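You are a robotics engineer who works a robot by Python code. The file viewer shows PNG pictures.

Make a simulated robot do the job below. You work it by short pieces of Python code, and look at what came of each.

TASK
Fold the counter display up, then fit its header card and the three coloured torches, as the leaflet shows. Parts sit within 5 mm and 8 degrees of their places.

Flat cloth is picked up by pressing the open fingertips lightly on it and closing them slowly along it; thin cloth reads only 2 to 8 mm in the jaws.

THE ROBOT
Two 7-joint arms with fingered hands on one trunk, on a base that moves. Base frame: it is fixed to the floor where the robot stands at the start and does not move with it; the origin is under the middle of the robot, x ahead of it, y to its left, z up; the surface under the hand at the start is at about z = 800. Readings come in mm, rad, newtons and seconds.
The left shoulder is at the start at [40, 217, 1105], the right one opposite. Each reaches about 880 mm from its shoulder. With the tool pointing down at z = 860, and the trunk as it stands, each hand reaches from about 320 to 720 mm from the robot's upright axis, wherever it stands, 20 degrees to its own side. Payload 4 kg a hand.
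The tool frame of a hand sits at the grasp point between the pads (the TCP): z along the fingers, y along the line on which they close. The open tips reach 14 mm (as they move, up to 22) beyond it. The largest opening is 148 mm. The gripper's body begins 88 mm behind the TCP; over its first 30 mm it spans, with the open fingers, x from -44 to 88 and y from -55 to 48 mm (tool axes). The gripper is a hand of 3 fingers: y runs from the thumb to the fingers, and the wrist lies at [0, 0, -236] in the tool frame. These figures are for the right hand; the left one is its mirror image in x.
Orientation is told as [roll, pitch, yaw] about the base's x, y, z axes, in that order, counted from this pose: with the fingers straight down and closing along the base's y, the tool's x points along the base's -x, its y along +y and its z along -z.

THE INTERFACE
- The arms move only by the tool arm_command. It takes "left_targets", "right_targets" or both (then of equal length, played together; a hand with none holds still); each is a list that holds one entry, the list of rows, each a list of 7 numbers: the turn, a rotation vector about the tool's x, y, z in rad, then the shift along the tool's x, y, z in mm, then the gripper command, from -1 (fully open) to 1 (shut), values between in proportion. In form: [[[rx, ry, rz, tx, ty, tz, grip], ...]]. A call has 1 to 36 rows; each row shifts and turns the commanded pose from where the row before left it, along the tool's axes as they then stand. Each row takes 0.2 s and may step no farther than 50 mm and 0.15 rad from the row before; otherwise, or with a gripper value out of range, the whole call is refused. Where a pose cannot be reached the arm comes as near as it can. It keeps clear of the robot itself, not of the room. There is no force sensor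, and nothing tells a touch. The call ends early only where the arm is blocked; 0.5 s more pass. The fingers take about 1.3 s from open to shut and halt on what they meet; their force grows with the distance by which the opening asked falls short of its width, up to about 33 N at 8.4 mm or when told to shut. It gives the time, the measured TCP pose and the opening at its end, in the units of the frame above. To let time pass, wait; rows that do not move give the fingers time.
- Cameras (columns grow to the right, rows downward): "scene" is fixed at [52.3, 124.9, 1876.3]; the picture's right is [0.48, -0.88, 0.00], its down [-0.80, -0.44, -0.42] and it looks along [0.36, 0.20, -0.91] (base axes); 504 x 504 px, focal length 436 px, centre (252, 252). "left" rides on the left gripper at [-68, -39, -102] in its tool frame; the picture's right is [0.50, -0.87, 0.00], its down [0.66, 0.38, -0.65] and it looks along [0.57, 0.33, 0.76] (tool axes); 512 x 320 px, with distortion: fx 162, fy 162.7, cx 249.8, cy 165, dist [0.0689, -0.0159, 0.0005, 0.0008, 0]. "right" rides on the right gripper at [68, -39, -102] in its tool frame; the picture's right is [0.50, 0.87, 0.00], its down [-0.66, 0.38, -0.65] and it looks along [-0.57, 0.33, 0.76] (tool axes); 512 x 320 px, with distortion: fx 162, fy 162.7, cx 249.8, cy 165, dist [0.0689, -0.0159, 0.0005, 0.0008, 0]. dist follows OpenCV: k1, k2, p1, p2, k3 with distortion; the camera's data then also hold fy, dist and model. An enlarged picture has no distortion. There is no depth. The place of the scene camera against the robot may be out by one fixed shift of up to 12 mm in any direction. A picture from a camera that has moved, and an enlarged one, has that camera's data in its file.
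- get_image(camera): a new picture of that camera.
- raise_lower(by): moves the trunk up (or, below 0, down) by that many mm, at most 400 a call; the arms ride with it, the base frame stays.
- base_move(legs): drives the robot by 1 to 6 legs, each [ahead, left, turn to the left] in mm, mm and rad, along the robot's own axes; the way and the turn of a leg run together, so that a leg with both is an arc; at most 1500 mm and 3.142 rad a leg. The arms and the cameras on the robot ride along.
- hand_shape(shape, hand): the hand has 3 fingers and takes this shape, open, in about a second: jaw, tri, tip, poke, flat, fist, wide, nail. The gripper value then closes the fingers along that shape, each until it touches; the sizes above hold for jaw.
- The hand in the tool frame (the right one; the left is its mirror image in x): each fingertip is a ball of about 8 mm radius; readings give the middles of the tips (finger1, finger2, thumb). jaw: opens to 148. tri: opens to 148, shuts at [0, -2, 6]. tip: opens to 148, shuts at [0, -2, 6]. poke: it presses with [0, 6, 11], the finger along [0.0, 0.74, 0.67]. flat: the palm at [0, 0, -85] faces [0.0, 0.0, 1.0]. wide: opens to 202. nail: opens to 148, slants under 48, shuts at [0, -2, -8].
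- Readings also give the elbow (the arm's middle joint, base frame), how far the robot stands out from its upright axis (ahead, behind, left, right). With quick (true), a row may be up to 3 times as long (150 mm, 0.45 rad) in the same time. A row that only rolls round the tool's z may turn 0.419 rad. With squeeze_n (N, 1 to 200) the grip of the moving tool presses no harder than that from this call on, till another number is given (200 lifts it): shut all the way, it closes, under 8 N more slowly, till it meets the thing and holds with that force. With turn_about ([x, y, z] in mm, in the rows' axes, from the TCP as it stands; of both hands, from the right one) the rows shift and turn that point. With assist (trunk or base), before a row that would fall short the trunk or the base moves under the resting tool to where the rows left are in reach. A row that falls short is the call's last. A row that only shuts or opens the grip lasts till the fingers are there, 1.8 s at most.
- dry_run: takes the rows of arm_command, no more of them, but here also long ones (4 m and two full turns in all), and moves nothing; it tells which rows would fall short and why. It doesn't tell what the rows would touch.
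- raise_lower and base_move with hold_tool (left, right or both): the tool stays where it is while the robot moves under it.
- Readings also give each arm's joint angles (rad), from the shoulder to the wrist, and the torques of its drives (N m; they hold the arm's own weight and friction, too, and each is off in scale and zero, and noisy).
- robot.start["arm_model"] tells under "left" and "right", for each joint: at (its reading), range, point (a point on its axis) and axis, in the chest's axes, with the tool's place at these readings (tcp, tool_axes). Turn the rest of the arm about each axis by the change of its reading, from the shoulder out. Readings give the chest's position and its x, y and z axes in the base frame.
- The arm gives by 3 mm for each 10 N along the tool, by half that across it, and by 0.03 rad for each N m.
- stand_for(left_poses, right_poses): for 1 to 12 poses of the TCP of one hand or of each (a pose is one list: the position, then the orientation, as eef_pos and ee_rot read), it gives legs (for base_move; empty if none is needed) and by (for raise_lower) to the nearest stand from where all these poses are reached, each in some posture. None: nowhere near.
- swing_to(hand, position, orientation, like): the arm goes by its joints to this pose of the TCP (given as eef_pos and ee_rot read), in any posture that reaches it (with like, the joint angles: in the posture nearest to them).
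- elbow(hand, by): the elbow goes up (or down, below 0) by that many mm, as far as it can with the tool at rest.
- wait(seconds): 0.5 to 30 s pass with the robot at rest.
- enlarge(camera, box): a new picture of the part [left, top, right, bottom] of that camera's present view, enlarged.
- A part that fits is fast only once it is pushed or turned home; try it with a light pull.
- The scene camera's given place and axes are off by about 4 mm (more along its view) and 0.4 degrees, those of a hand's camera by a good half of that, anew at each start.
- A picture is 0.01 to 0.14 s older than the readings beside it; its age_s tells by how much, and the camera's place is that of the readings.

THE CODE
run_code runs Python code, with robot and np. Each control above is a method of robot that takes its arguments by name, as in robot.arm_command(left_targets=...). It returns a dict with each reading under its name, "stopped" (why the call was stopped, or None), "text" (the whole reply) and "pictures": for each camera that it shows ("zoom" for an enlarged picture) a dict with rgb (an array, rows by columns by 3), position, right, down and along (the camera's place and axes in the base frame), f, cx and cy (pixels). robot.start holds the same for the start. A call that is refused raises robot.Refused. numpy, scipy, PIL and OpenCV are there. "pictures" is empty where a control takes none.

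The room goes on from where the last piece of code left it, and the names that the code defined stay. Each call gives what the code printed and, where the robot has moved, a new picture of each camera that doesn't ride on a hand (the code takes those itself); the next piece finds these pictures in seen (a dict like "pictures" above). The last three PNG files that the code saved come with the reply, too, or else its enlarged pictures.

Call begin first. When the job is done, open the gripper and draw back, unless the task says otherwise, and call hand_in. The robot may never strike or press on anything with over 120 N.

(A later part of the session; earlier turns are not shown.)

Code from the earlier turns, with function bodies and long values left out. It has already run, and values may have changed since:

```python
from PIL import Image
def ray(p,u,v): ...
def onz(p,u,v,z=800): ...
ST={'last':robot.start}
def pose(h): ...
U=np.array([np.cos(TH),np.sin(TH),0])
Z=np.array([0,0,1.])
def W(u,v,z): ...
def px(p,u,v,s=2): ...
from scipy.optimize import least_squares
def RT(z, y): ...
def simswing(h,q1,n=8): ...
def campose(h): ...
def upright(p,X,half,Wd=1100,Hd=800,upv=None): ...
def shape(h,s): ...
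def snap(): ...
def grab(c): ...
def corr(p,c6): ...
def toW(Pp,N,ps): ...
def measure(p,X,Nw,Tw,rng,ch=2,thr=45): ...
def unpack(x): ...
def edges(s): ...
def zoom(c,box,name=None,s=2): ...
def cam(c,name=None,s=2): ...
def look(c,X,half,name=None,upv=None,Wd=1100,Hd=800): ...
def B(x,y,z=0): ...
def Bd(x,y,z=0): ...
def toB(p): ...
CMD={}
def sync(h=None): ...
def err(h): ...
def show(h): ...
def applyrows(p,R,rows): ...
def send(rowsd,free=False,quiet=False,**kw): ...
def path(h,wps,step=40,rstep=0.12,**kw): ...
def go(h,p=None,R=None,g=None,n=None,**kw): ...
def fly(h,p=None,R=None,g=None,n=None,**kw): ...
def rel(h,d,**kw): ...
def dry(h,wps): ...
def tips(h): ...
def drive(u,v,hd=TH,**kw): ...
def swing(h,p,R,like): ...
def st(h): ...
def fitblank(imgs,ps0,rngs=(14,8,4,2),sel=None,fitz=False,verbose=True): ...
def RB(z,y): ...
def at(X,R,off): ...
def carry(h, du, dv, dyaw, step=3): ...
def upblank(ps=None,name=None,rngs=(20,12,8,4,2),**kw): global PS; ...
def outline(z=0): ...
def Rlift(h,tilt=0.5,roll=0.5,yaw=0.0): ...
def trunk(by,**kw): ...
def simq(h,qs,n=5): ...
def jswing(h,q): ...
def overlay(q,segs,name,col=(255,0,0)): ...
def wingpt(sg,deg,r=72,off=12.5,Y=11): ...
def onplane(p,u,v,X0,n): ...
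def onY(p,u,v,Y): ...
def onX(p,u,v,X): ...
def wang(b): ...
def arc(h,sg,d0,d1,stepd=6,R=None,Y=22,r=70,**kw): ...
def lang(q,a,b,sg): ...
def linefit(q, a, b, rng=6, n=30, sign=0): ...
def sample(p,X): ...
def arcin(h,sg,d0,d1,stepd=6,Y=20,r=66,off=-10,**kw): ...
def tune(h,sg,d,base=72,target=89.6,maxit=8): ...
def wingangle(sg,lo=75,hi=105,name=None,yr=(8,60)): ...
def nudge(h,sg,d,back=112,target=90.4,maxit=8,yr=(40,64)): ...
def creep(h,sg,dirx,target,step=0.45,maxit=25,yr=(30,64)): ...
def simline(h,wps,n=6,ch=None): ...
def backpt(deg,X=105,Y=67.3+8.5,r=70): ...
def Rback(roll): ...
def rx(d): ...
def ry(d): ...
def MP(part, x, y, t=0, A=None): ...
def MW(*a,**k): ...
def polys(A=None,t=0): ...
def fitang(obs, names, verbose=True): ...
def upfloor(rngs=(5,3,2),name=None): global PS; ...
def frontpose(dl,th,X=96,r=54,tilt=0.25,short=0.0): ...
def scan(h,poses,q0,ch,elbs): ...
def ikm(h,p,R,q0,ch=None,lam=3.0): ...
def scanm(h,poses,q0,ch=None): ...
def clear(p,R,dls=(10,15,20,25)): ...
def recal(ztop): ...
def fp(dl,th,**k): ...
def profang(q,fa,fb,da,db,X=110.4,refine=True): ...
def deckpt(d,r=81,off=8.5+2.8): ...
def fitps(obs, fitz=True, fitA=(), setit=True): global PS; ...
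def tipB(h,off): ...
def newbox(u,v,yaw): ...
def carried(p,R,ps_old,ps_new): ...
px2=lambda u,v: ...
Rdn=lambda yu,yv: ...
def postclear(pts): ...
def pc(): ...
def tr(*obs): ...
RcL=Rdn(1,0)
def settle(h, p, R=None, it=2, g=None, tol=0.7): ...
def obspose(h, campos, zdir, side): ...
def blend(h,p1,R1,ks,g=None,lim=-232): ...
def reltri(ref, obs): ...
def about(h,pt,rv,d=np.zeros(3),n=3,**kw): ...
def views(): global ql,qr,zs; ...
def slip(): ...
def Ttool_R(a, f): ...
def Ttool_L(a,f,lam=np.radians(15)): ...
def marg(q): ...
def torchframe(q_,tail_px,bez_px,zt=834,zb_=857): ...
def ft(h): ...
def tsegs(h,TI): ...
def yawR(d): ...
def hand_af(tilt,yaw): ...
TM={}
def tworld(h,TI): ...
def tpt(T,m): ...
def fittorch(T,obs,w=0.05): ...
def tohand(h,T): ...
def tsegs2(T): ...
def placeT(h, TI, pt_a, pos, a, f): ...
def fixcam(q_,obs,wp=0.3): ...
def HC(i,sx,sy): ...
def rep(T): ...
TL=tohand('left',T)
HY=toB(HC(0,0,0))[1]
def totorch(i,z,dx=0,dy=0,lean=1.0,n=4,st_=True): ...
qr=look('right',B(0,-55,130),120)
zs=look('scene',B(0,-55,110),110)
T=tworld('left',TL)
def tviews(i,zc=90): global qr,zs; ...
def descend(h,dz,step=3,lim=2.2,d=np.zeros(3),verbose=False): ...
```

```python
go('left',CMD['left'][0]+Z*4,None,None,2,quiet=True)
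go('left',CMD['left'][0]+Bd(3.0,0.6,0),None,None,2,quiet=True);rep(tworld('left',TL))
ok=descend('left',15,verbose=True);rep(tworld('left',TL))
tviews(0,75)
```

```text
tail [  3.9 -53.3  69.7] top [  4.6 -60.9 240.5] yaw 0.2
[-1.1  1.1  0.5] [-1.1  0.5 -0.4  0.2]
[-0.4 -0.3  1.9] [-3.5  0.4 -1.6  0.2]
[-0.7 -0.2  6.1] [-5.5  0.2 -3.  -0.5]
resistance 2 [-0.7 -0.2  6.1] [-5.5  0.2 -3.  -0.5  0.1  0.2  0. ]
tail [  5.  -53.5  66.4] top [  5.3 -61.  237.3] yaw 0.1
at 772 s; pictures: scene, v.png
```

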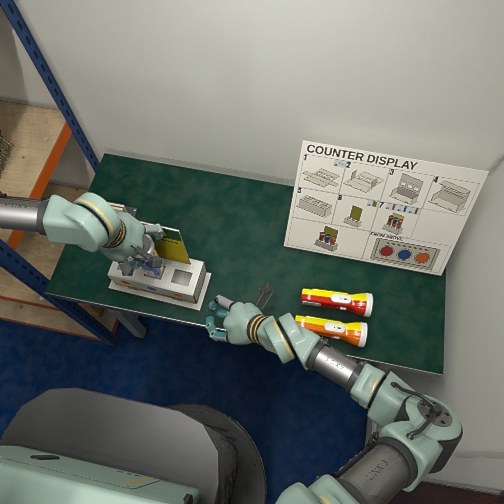

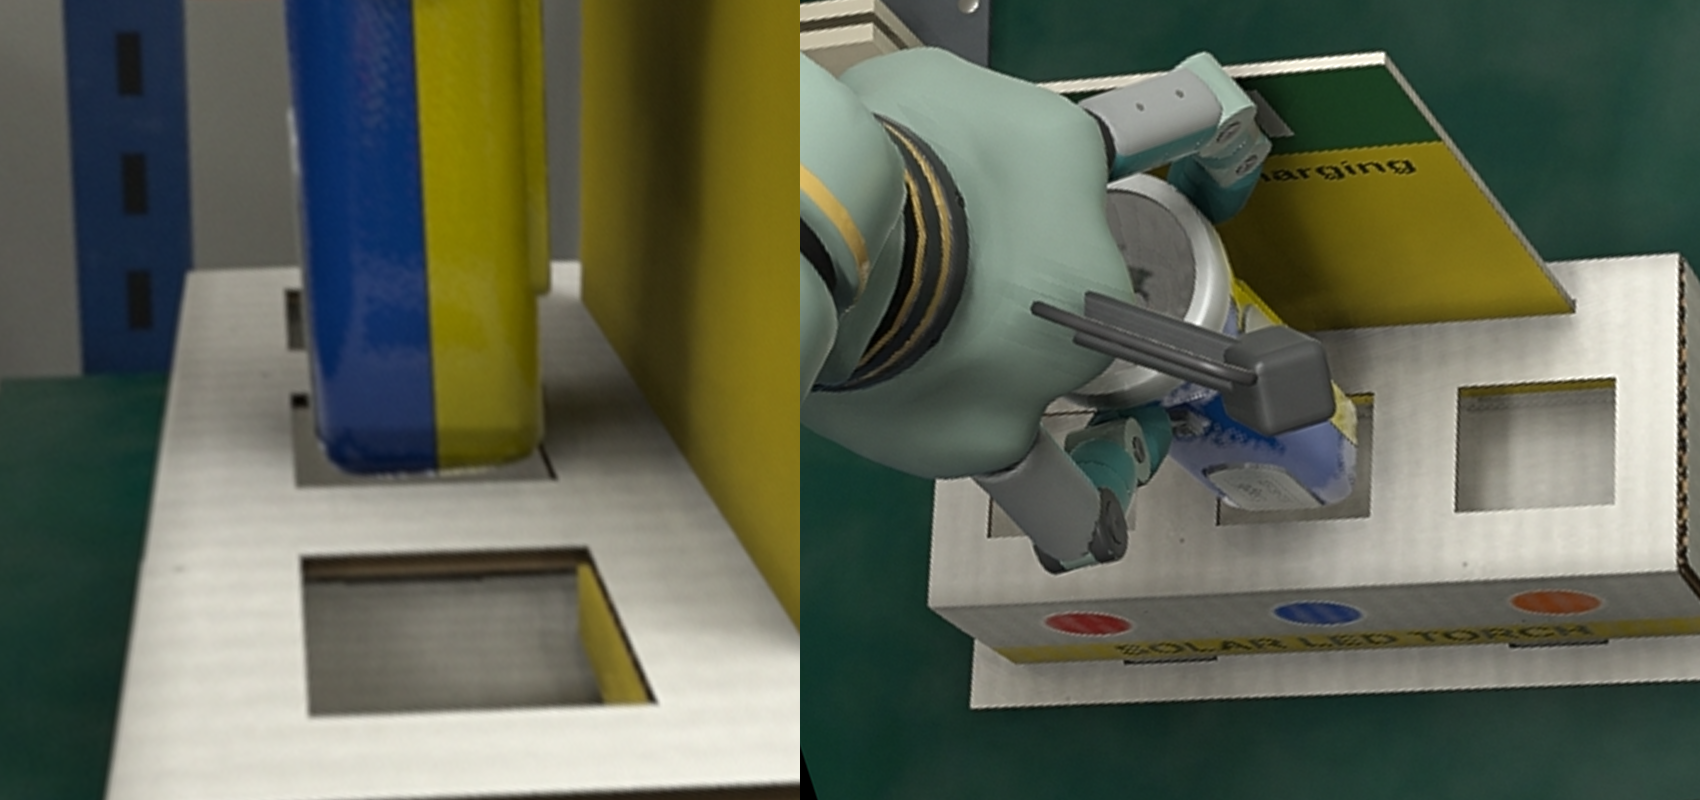

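```python
go('left',CMD['left'][0]+Z*6.5,None,None,2,quiet=True);rep(tworld('left',TL))
zs=look('scene',B(0,-55,70),38,Wd=900,Hd=800)
qr=look('right',B(0,-55,75),30,Wd=800,Hd=800)
Image.fromarray(np.hstack([qr['rgb'],zs['rgb']])).save('v.png')
ql=look('left',B(0,-55,70),60,'l.png',upv=Bd(0,1,0))
```

```text
tail [  4.1 -52.4  66.9] top [  4.9 -59.2 237.7] yaw 0.2
at 772 s; pictures: scene, v.png, l.png
```

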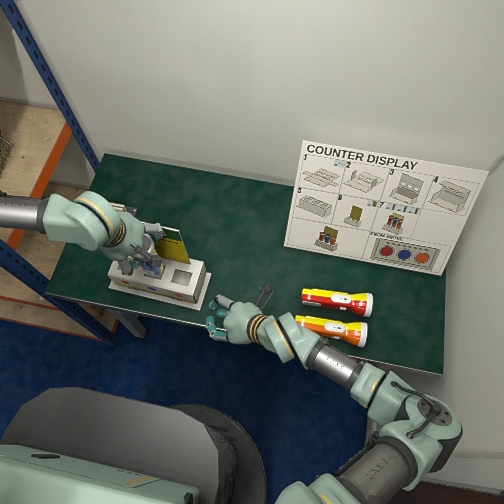

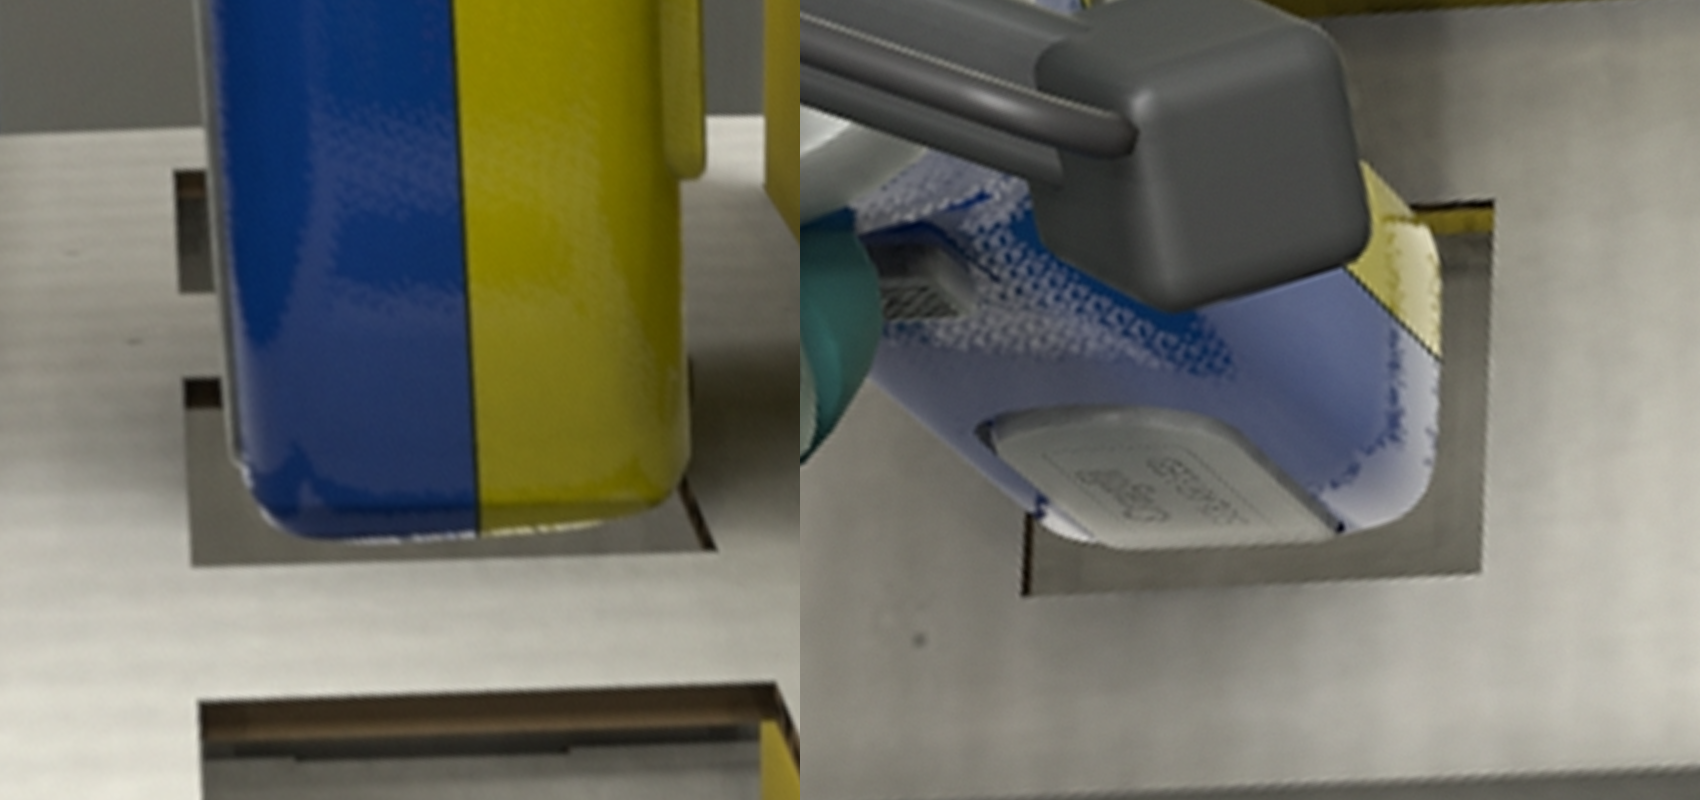

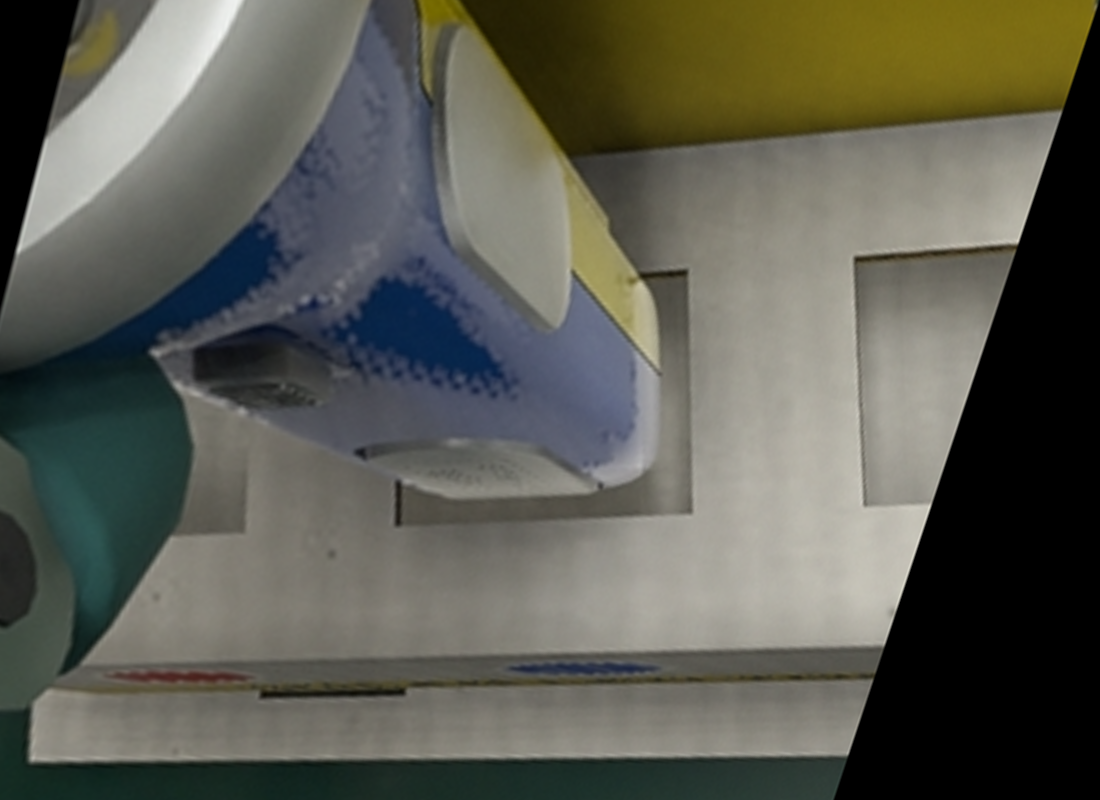

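```python
go('left',CMD['left'][0]+Z*3,None,None,2,quiet=True)
go('left',CMD['left'][0]+Bd(0.6,-1.6,0),None,None,2,quiet=True);rep(tworld('left',TL))
def tviews(i):
    global qr,ql
    qr=look('right',B(70.2*i,-55,75),30,Wd=800,Hd=800)
    ql=look('left',B(70.2*i,-55,70),38,Wd=900,Hd=800,upv=Bd(0,1,0))
    Image.fromarray(np.hstack([qr['rgb'],ql['rgb']])).save('v.png')
ok=descend('left',10,step=2.5,lim=1.8,verbose=True);rep(tworld('left',TL))
tviews(0)
```

```text
tail [  4.5 -54.7  69.5] top [  5.5 -62.2 240.3] yaw 0.1
[-2.3 -0.5  0.3] [-0.2  0.1  0.1 -0.3]
[-0.8  1.2  0.6] [-0.  -0.2  0.4 -0.5]
[-0.   0.9  1.1] [ 0.1 -1.  -0.  -0.7]
[-0.7  0.8  0.9] [ 0.1 -0.7  0.  -0.5]
tail [  4.  -55.1  60.7] top [  5.  -62.6 231.5] yaw 0.1
at 777 s; pictures: scene, v.png
```

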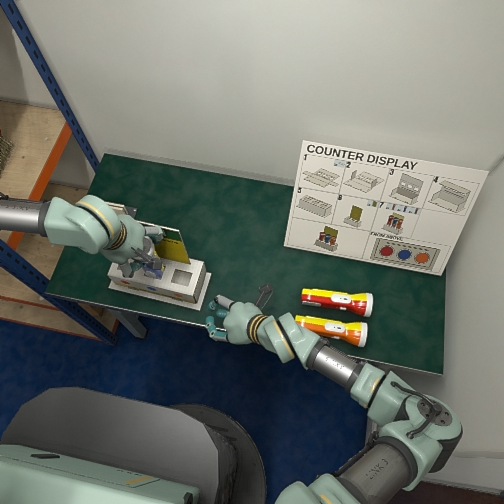

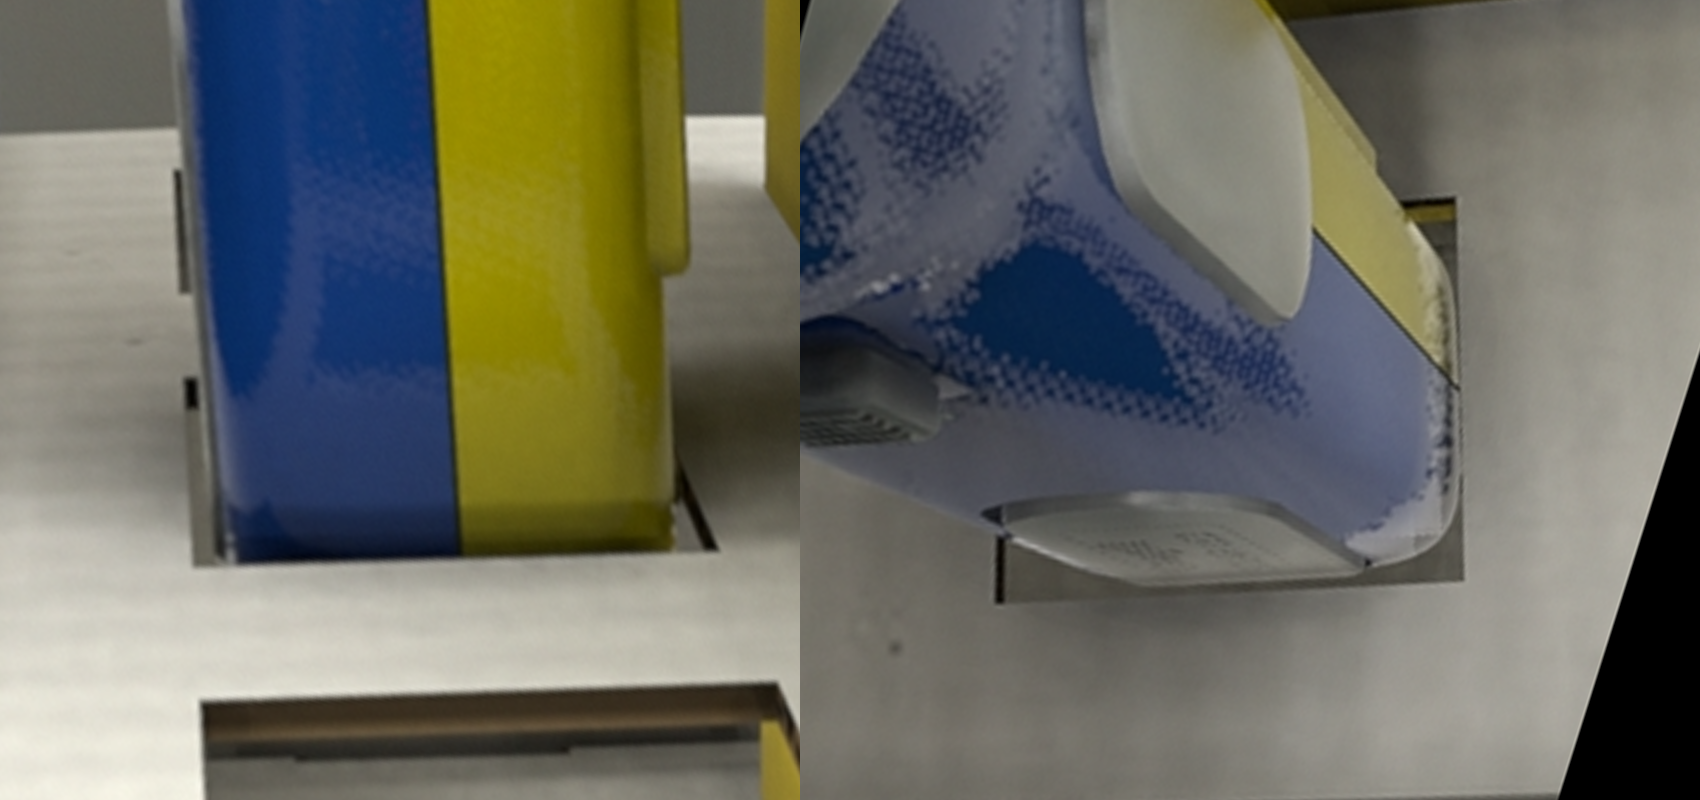

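```python
ok=descend('left',52,step=6.5,lim=2.5,d=Bd(0,52*0.044,0),verbose=True);rep(tworld('left',TL));ft('left');print(pc())
qr=look('right',B(0,-45,150),100,Wd=800,Hd=800)
zs=look('scene',B(0,-50,130),110,Wd=900,Hd=800)
Image.fromarray(np.hstack([qr['rgb'],zs['rgb']])).save('v.png')
ql=look('left',B(20,-40,150),70,'l.png',upv=Bd(0,1,0))
```

```text
[-1.3  1.   1.1] [0.1 0.5 0.1 0.2]
[-1.4  0.9  0.3] [-0.1  0.9 -0.   0. ]
[-1.  -0.4  0.8] [ 0.1 -0.   0.   0.3]
[-1.2 -0.3  0.1] [-0.3  0.2 -0.2  0.6]
[-2.2  0.4 -0.4] [-0.1  0.2  0.2  0.6]
[-1.2  0.3 -0.9] [-0.  -0.3 -0.3  0.4]
[-1.6 -0.3 -0.1] [0.  0.8 0.  0.9]
[-1.1 -0.3  0.7] [-0.5  0.  -0.1  0.5]
tail [  5.1 -53.2   8.5] top [  6.1 -60.7 179.3] yaw 0.1
0.39 53.4 [[-30.0, 17.3, 5.0], [21.7, 12.9, 3.8], [0.1, -34.9, 5.3]]
126
at 783 s; pictures: scene, v.png, l.png
```

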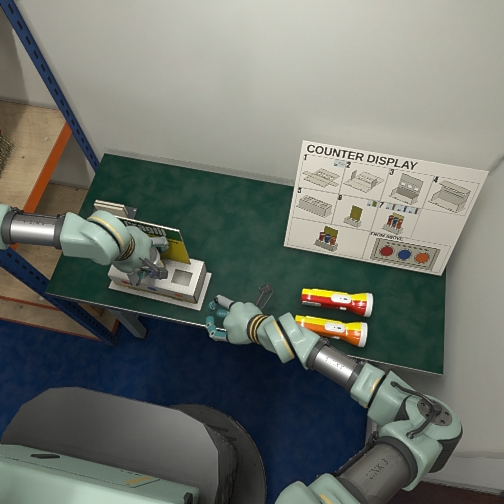

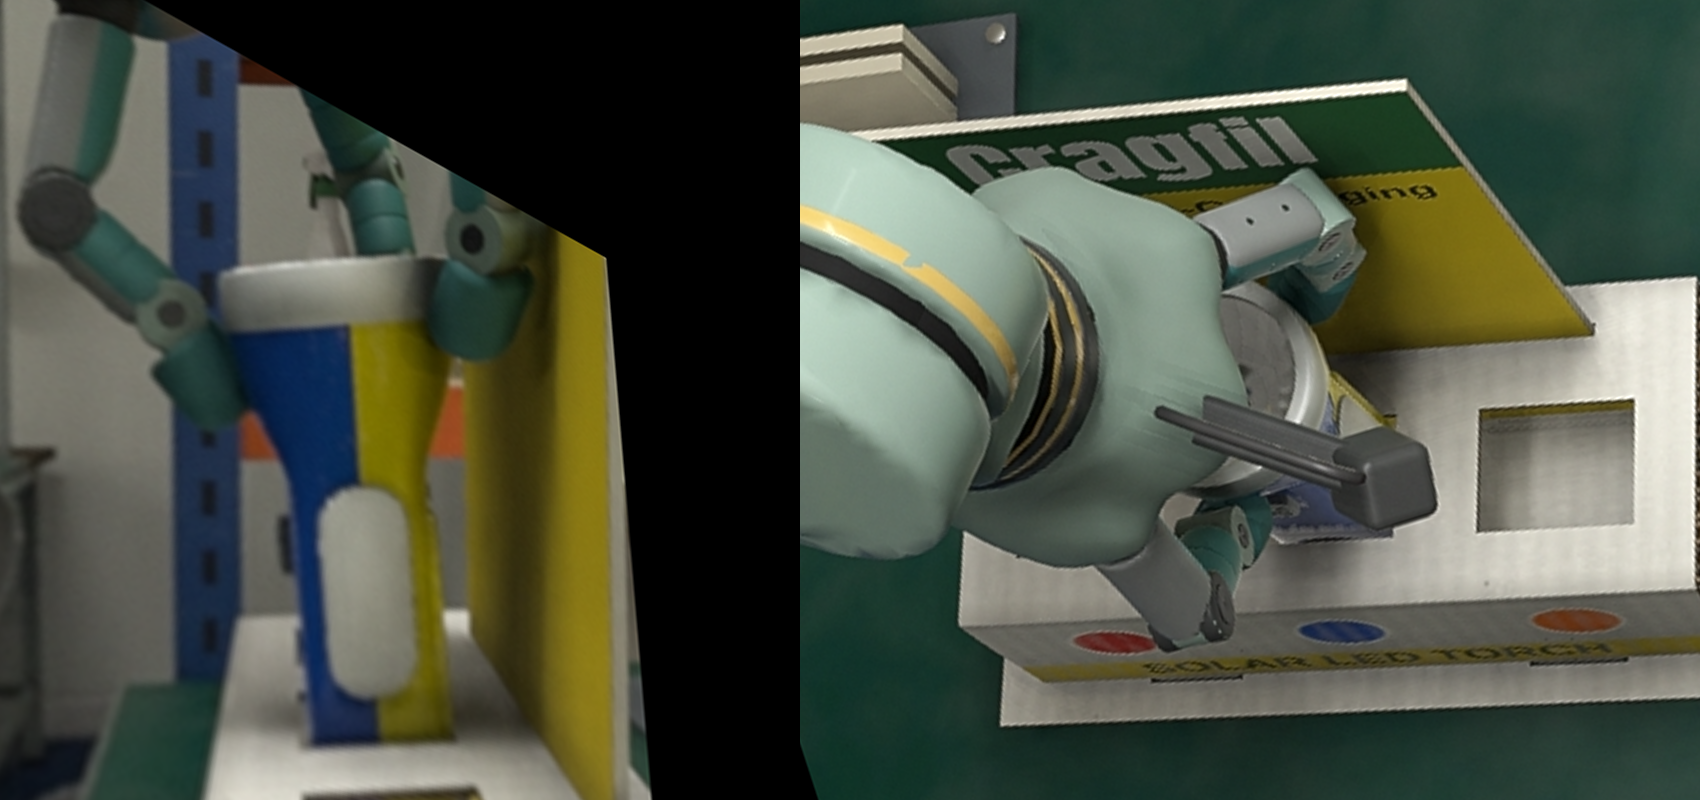

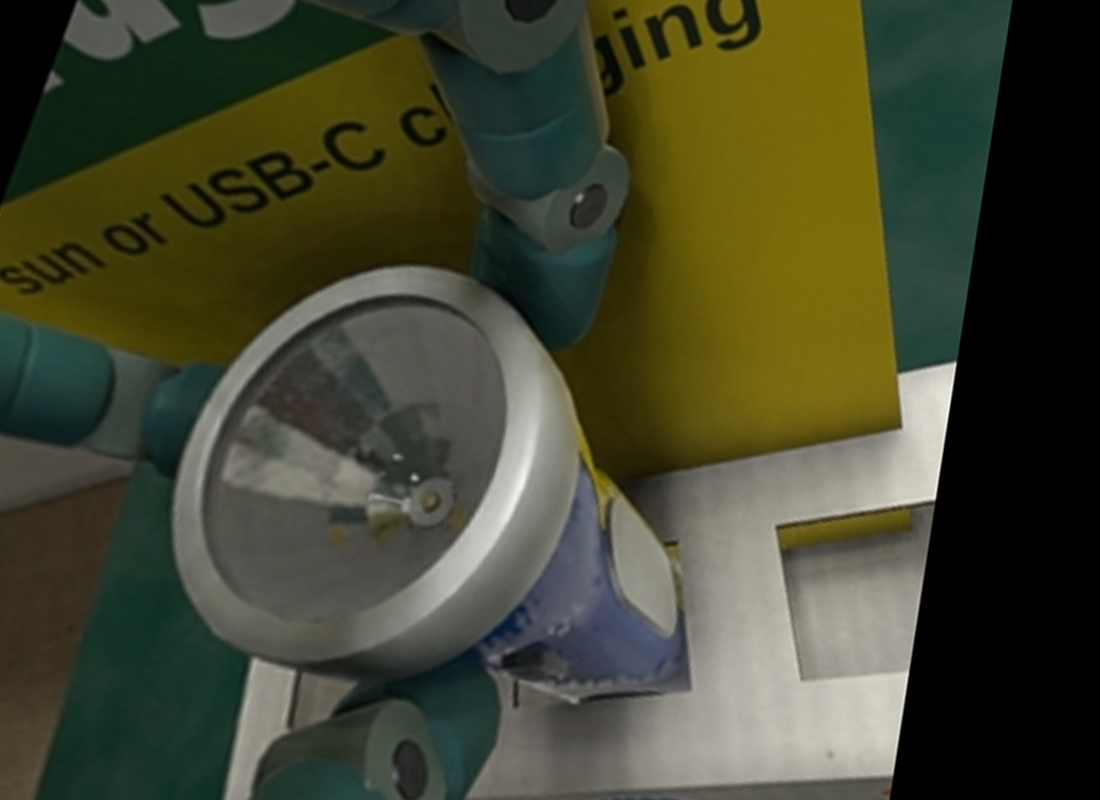

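```python
about('left',B(0,HY,68),Bd(1,0,0)*-np.radians(1.7),np.zeros(3),n=4,quiet=True);rep(tworld('left',TL))
ok=descend('left',18,step=2,lim=1.8,verbose=True);rep(tworld('left',TL));ft('left')
qr=look('right',B(0,-45,150),100,Wd=800,Hd=800)
zs=look('scene',B(0,-50,130),110,Wd=900,Hd=800)
Image.fromarray(np.hstack([qr['rgb'],zs['rgb']])).save('v.png')
```

```text
tail [  5.6 -54.4   6.3] top [  5.8 -57.  177.3] yaw 0.0
[-2.   0.6 -1.9] [-0.3  0.7 -0.5 -0. ]
[-0.9 -0.6 -1. ] [-0.1 -0.3 -0.6  0.2]
[ 0.1  0.2 -1.3] [-0.1 -0.1 -0.3 -0.3]
[-0.6 -0.1 -0.1] [ 0.5 -0.1 -0.5 -0.1]
[ 0.1  0.2 -0.5] [-1.6  0.8 -1.4  0.4]
[ 0.  -0.1  1.2] [-2.9 -0.6 -2.4  0.1]
resistance 5 [ 0.  -0.1  1.2] [-2.9 -0.6 -2.4  0.1  0.4  0.1  0. ]
tail [  5.6 -53.7  -3.1] top [  5.8 -56.3 167.9] yaw 0.0
0.39 52.9 [[-29.8, 17.6, 5.2], [21.4, 13.0, 3.8], [0.1, -34.9, 5.3]]
at 790 s; pictures: scene, v.png
```

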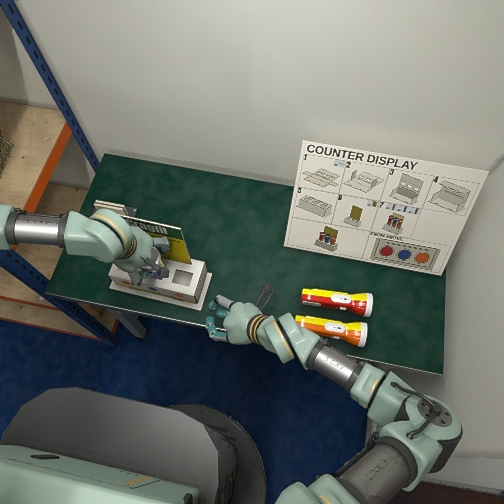

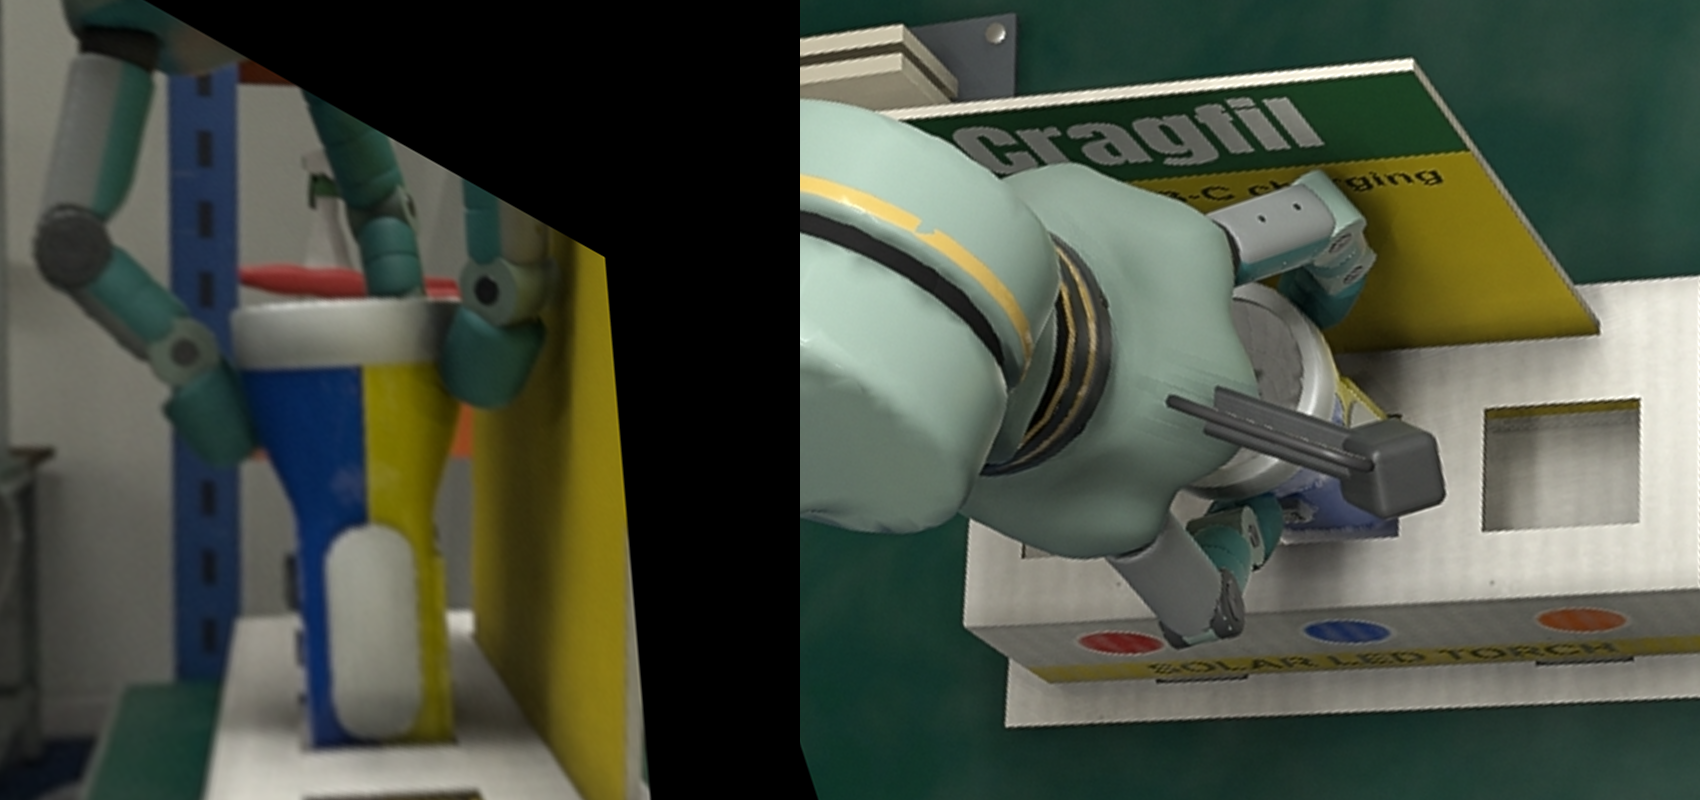

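```python
def release_L(yaw=-8):
    go('left',CMD['left'][0]+Z*2,None,None,2,quiet=True)
    f_=np.array(ST['last']['left_fingertips'])
    # centre of the circle through the tips (tool xy)
    A_=np.c_[2*f_[:,:2],np.ones(3)];c_=np.linalg.solve(A_,(f_[:,:2]**2).sum(1))[:2];print('centre',np.round(c_,1))
    go('left',None,None,0.2,4,quiet=True);ft('left')
    p_,R_=CMD['left'];ctr=p_+R_@np.r_[c_,6];Q=yawR(yaw)
    p2=ctr-Q@R_@np.array([0,1.0,6])
    go('left',p2,Q@R_,0.03,5,quiet=True);ft('left')
    go('left',p2+Z*22+Bd(0,-1,0),None,None,4,quiet=True)
    go('left',p2+Z*55+Bd(0,-9,0),None,None,4)
release_L()
sync('left')
fly('left',CMD['left'][0]+Z*50+Bd(0,-40,0))
qr=look('right',B(0,-45,130),100,Wd=800,Hd=800)
zs=look('scene',B(0,-50,130),110,Wd=900,Hd=800)
Image.fromarray(np.hstack([qr['rgb'],zs['rgb']])).save('v.png')
ql=look('left',B(0,-45,120),120,'l.png',upv=Bd(0,1,0))
```

```text
centre [-5.9 -3.5]
0.2 58.4 [[-32.2, 19.1, 4.6], [25.3, 15.1, 4.8], [0.0, -37.8, 4.6]]
0.03 71.3 [[-37.8, 21.9, 6.5], [36.3, 23.2, 6.2], [-0.1, -44.7, 6.3]]
left uvz [ 413.1  423.7 1012. ] B [  4.4 -67.8 209. ] err [-1.3 -0.8 -2.4] [ 0.003  0.    -0.002] open 71.4 q [ 1.5   0.59 -1.74  1.97  1.64 -1.57  1.9 ] elb [ 272.  701. 1291.]
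left uvz [ 372.2  424.4 1061.8] B [   5.4 -108.7  258.8] err [-0.9 -1.  -0.2] [-0.001 -0.002  0.003] open 71.4 q [ 1.63  0.62 -1.75  2.16  1.76 -1.64  2.06] elb [ 267.  710. 1333.]
at 797 s; pictures: scene, v.png, l.png
```

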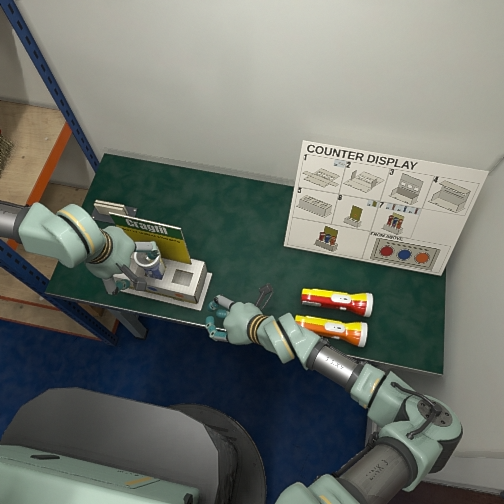

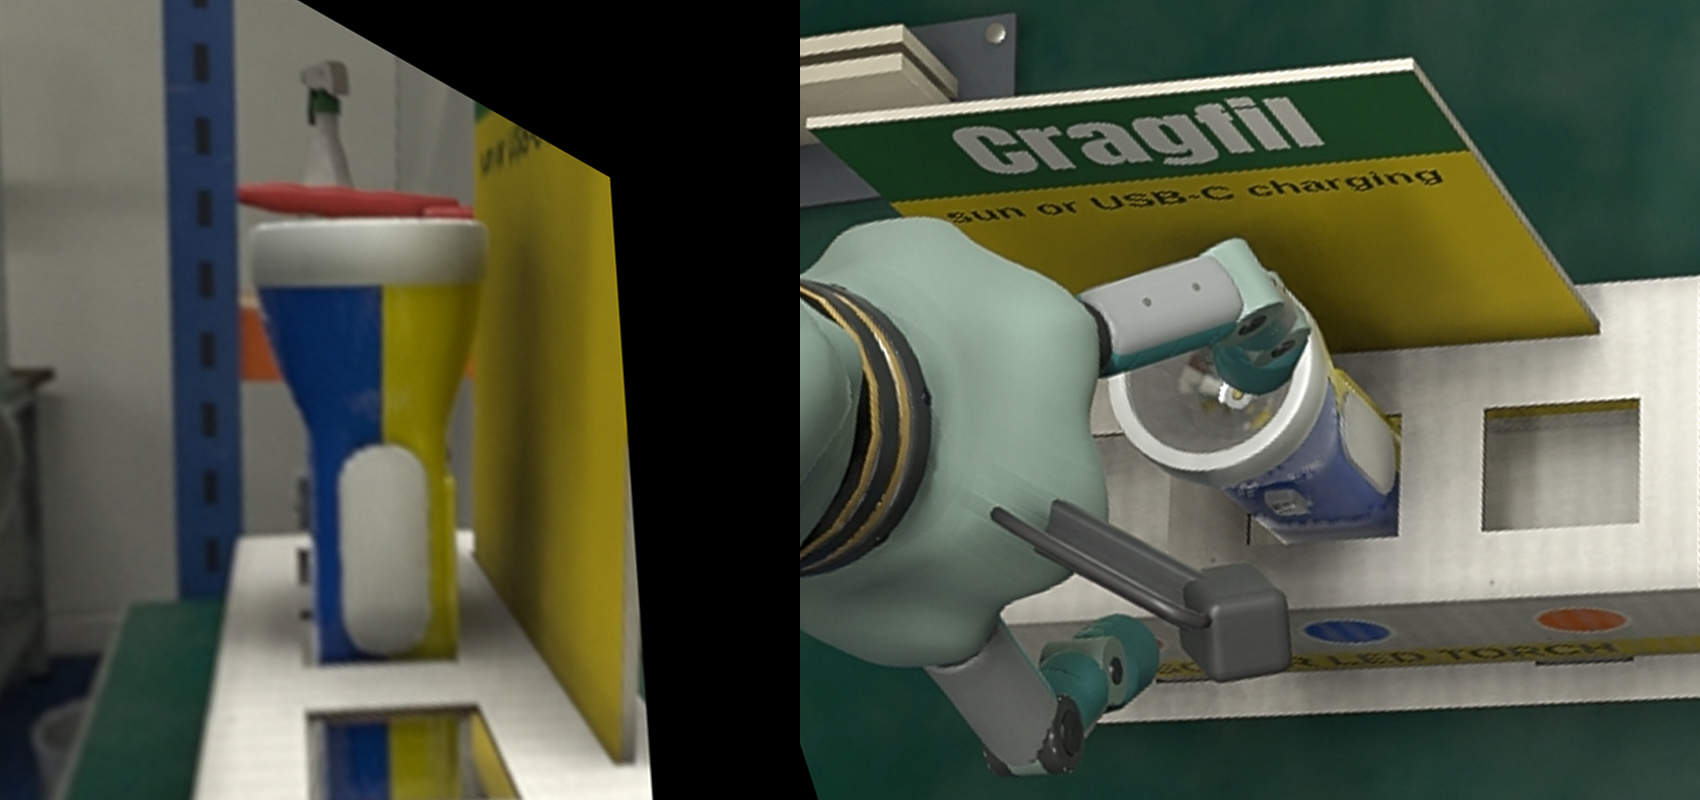

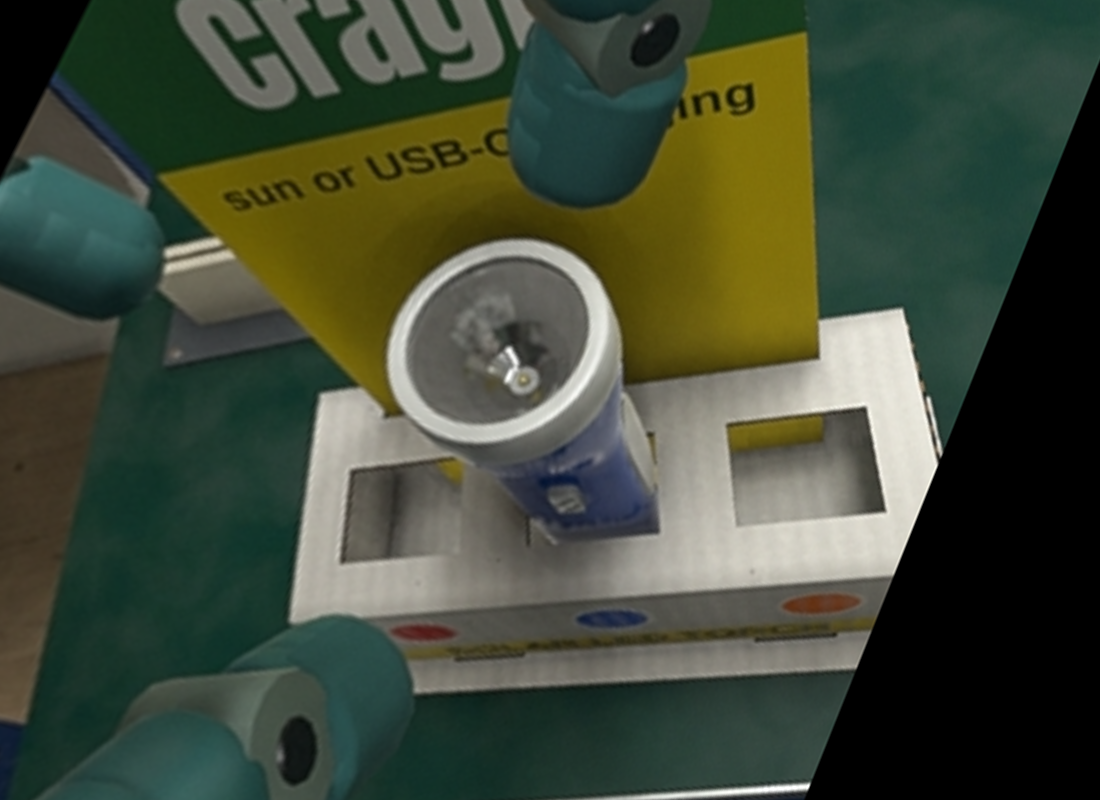

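```python
qlb,zsb=ql,zs
obs=[(zs,('deck',47.6,140.3,-2.8),(1482-800,531)),(zs,('deck',92.8,140.3,-2.8),(1639-800,523)),(zs,('deck',92.8,103.9,-2.8),(1640-800,399)),(zs,('deck',47.6,103.9,-2.8),(1484-800,409)),(zs,('deck',-22.6,140.3,-2.8),(1248-800,543)),(zs,('deck',22.6,140.3,-2.8),(1398-800,536))]
fitps(obs,fitz=False)
ql2=fixcam(ql,[(HC(1,-1,-1),(737,526)),(HC(1,1,-1),(887,511)),(HC(1,1,1),(866,406)),(HC(1,-1,1),(726,424)),(HC(-1,-1,-1),(341,563)),(HC(-1,-1,1),(348,470)),(HC(0,1,-1),(659,533)),(HC(0,-1,-1),(527,545)),(MW('deck',110.4,67,-2.8),(904,308))])
X_,e_=tr((ql2,(498,340)),(zs,(1211-800,369)));print('top',np.round(toB(X_),1),e_,np.round(toB(onz(ql2,498,340,803+171)),1))
print('card TR',np.round(toB(onz(zs,1413-800,71,1060)),1),'TL',np.round(toB(onz(zs,808-800,129,1060)),1))
fly('left',W(330,380,1130),None,-0.1)
sync('right')
fly('right',W(370,190,1000),Rdn(0,-1),0.1)
zs=look('scene',W(430,-20,825),110,'s.png')
```

```text
shift [2.6 0.8 0. ] dyaw -0.0024 {} [ 0.2 -0.  -0.6 -0.4 -0.2  0.2  1.3  0.1 -0.3  0.6 -0.4 -0.5]
cam shift [-0.2 -0.2 -0.8] deg [-0.26 -0.01 -0.15] rms 1.1
top [ -0.2 -55.1 168.5] [0.2, 0.2] [  0.5 -56.7 171. ]
card TR [ 80.5 -14.5 257. ] TL [-80.  -14.9 257. ]
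left uvz [ 329.   379.7 1132. ] B [  49.8 -150.6  329. ] err [-1.  -0.3  2. ] [ 0.002 -0.001 -0.   ] open 80.7 q [ 1.83  0.49 -1.72  2.26  1.98 -1.69  2.27] elb [ 279.  666. 1404.]
right uvz [ 370.   189.4 1000.6] B [ 238.  -101.   197.6] err [-0.  -0.6  0.6] [-0.001 -0.003 -0.006] open 66.2 q [ 1.64  0.5  -1.94  1.9  -2.05  1.46 -0.59] elb [ 291.  -63. 1333.]
at 801 s; pictures: scene, s.png
```

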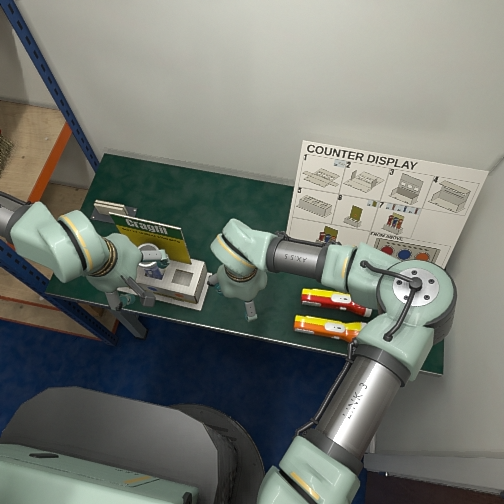

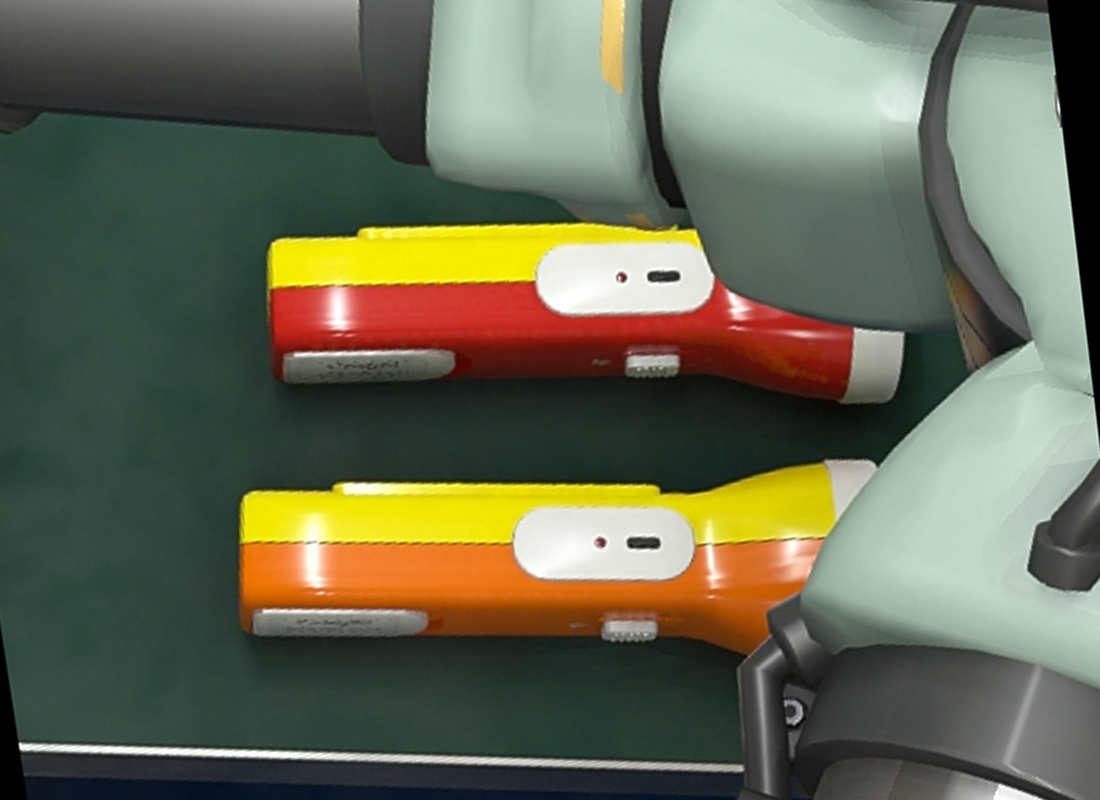

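```python
TM.update(tail=np.array([0,0,18.]),tailR=np.array([0,0,-18.]))
def lying(q_,obs):
    # torch lying on the table, USB side up; obs: (feature,pixel)
    def mk(x):
        d_=W(np.sin(x[2]),-np.cos(x[2]),0);a_=d_*np.cos(0.066)+Z*np.sin(0.066);f_=np.cross(a_,Z);f_/=np.linalg.norm(f_)
        return W(x[0],x[1],818.5),a_,f_*np.sign(-f_@U)
    def res(x):
        T_=mk(x);out=[]
        for m,px_ in obs:
            o_,d_=ray(q_,*px_);out.append(np.cross(tpt(T_,TM[m])-o_,d_/np.linalg.norm(d_)))
        return np.concatenate(out)
    s_=least_squares(res,[450,50,0]);print(np.round(s_.x,3),np.round(np.linalg.norm(s_.fun.reshape(-1,3),axis=1),1));return mk(s_.x)
Tr=lying(zs,[('tail',(271,288)),('ovT',(535,282)),('led',(621,277)),('usb',(663,276)),('sw',(652,368))])
To=lying(zs,[('tail',(243,542)),('ovT',(513,542)),('led',(600,543)),('usb',(644,543)),('ovH',(695,543)),('sw',(630,632))])
drive(-50,310)
def pickpose(T_,a_=83):
    R_=Ttool_R(T_[1],T_[2]);return T_[0]+T_[1]*a_-T_[2]*9-R_[:,2]*6,R_
Gp,Rpk=pickpose(Tr)
simline('right',[(Gp+Z*110,Rpk),(Gp,Rpk)])
```

```text
[455.106  58.118   0.043] [1.6 0.4 0.3 0.3 0.7]
[383.086  64.188   0.008] [1.7 0.3 0.6 0.4 0.5 0.7]
base [-52.229 311.48    0.   ] 0.292 None [548.0, 276.0, 425.0, 440.0]
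[ 1.67  0.75 -2.25  1.54 -1.85  1.18 -2.75] res 0.0 elb [ 275. -140. 1330.]
[ 1.41  0.66 -2.22  1.31 -1.84  1.   -2.74] res 0.0 elb [ 288. -112. 1253.]
at 802 s; pictures: scene
```

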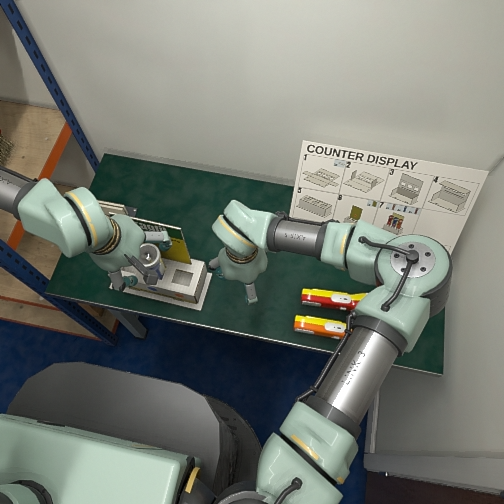

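```python
path('left',[(W(350,350,1170),RcL,-0.1),(W(350,335,1170),Rdn(0,-1),-0.1)],free=True)
fly('right',W(440,60,990),RT((0,0,-1),(1,-0.5,0)),0.05)
fly('right',Gp+Z*100,Rpk,0.05)
fly('right',Gp+Z*50,Rpk,0.05,3)
settle('right',Gp+Z*50,Rpk)
qa=look('right',Tr[0]+Tr[1]*75,90)
overlay(qa,tsegs2(Tr)+[(t,t+Rpk[:,2]*50) for t in tips('right')],'a.png')
```

```text
left uvz [ 352.   337.3 1169.7] B [  91.1 -125.7  366.7] err [ 2.   2.3 -0.3] [ 0.005 -0.001  0.005] open 80.8 q [ 1.67  0.31 -1.4   1.96  2.47 -2.14  0.85] elb [ 343.  611. 1357.]
right uvz [439.   60.6 988.3] B [363.5 -26.1 185.3] err [-1.   0.6 -1.7] [ 0.006  0.    -0.001] open 69.3 q [ 1.74  0.74 -2.15  1.78 -1.9   1.28 -2.03] elb [ 276. -133. 1356.]
right uvz [467.6 -23.1 927.7] B [445.9   6.2 124.7] err [-0.   0.7 -2.3] [-0.002  0.004  0.   ] open 69.3 q [ 1.65  0.75 -2.24  1.53 -1.86  1.17 -2.74] elb [ 273. -134. 1327.]
right uvz [467.4 -25.3 879.3] B [448.    6.1  76.3] err [-0.3 -1.4 -0.7] [-0.002  0.006  0.   ] open 69.3 q [ 1.53  0.71 -2.23  1.44 -1.86  1.09 -2.73] elb [ 279. -126. 1294.]
settled [-0.   0.4  0. ] [ 0.003 -0.004 -0.001]
at 813 s; pictures: scene, a.png
```

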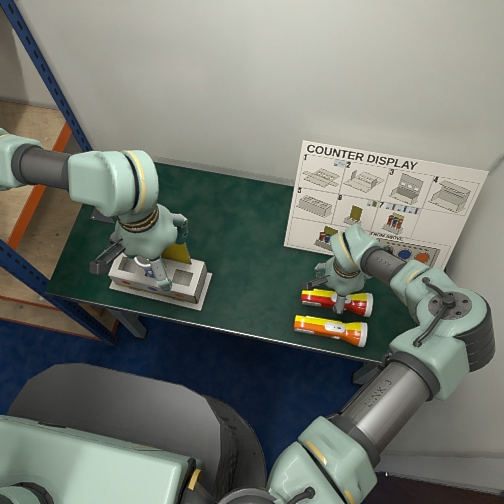

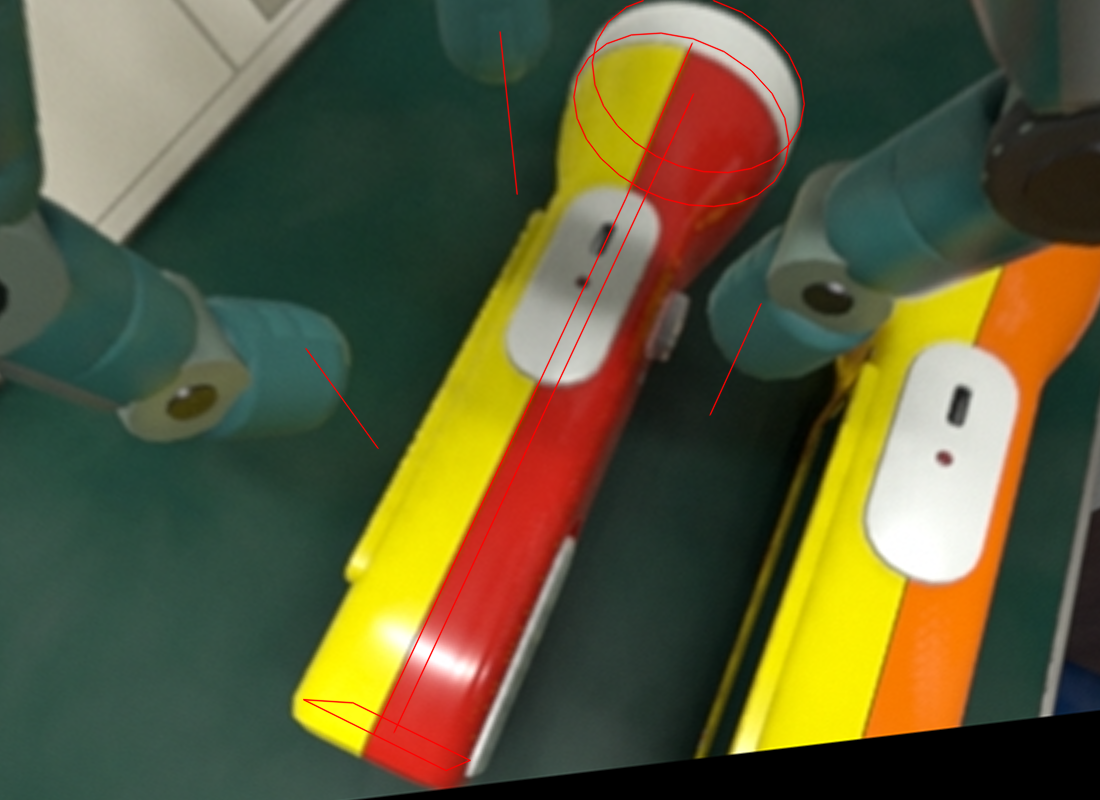

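```python
Tr2=lying(qa,[('tail',(362,755)),('led',(582,283)),('usb',(604,239)),('bez',(688,50)),('sw',(670,327))])
def pick(T_,a_=84,gq=0.5):
    Gp,Rpk=pickpose(T_,a_);off=CMD['right'][0]-pose('right')[0]
    go('right',Gp+off+Z*35,Rpk,0.05,2,quiet=True)
    go('right',Gp+off+Z*1,Rpk,0.05,5,quiet=True)
    settle('right',Gp,Rpk)
    go('right',None,None,0.27,3,quiet=True,squeeze_n=30)
    for g_ in (0.38,gq):
        go('right',None,None,g_,3,quiet=True);ft('right')
    TI=tohand('right',T_)
    go('right',CMD['right'][0]+Z*15,None,None,3,quiet=True);ft('right')
    return TI
TI=pick(Tr2)
T=tworld('right',TI)
qb=look('right',T[0]+T[1]*75,90);overlay(qb,tsegs2(T),'a.png')
```

```text
[455.105  61.394   0.044] [0.4 0.3 0.5 0.6 1.3]
settled [-1.2  0.2  1.8] [-0.003 -0.005 -0.001]
0.38 44.1 [[22.3, 13.6, 4.7], [-23.3, 14.9, 4.6], [0.3, -31.6, 6.2]]
0.5 39.8 [[7.3, 12.9, -0.3], [-7.5, 12.4, 0.4], [0.0, -30.9, 6.3]]
0.5 39.8 [[9.0, 12.9, 0.5], [-9.4, 13.8, 0.6], [0.0, -30.9, 6.3]]
at 823 s; pictures: scene, a.png
```

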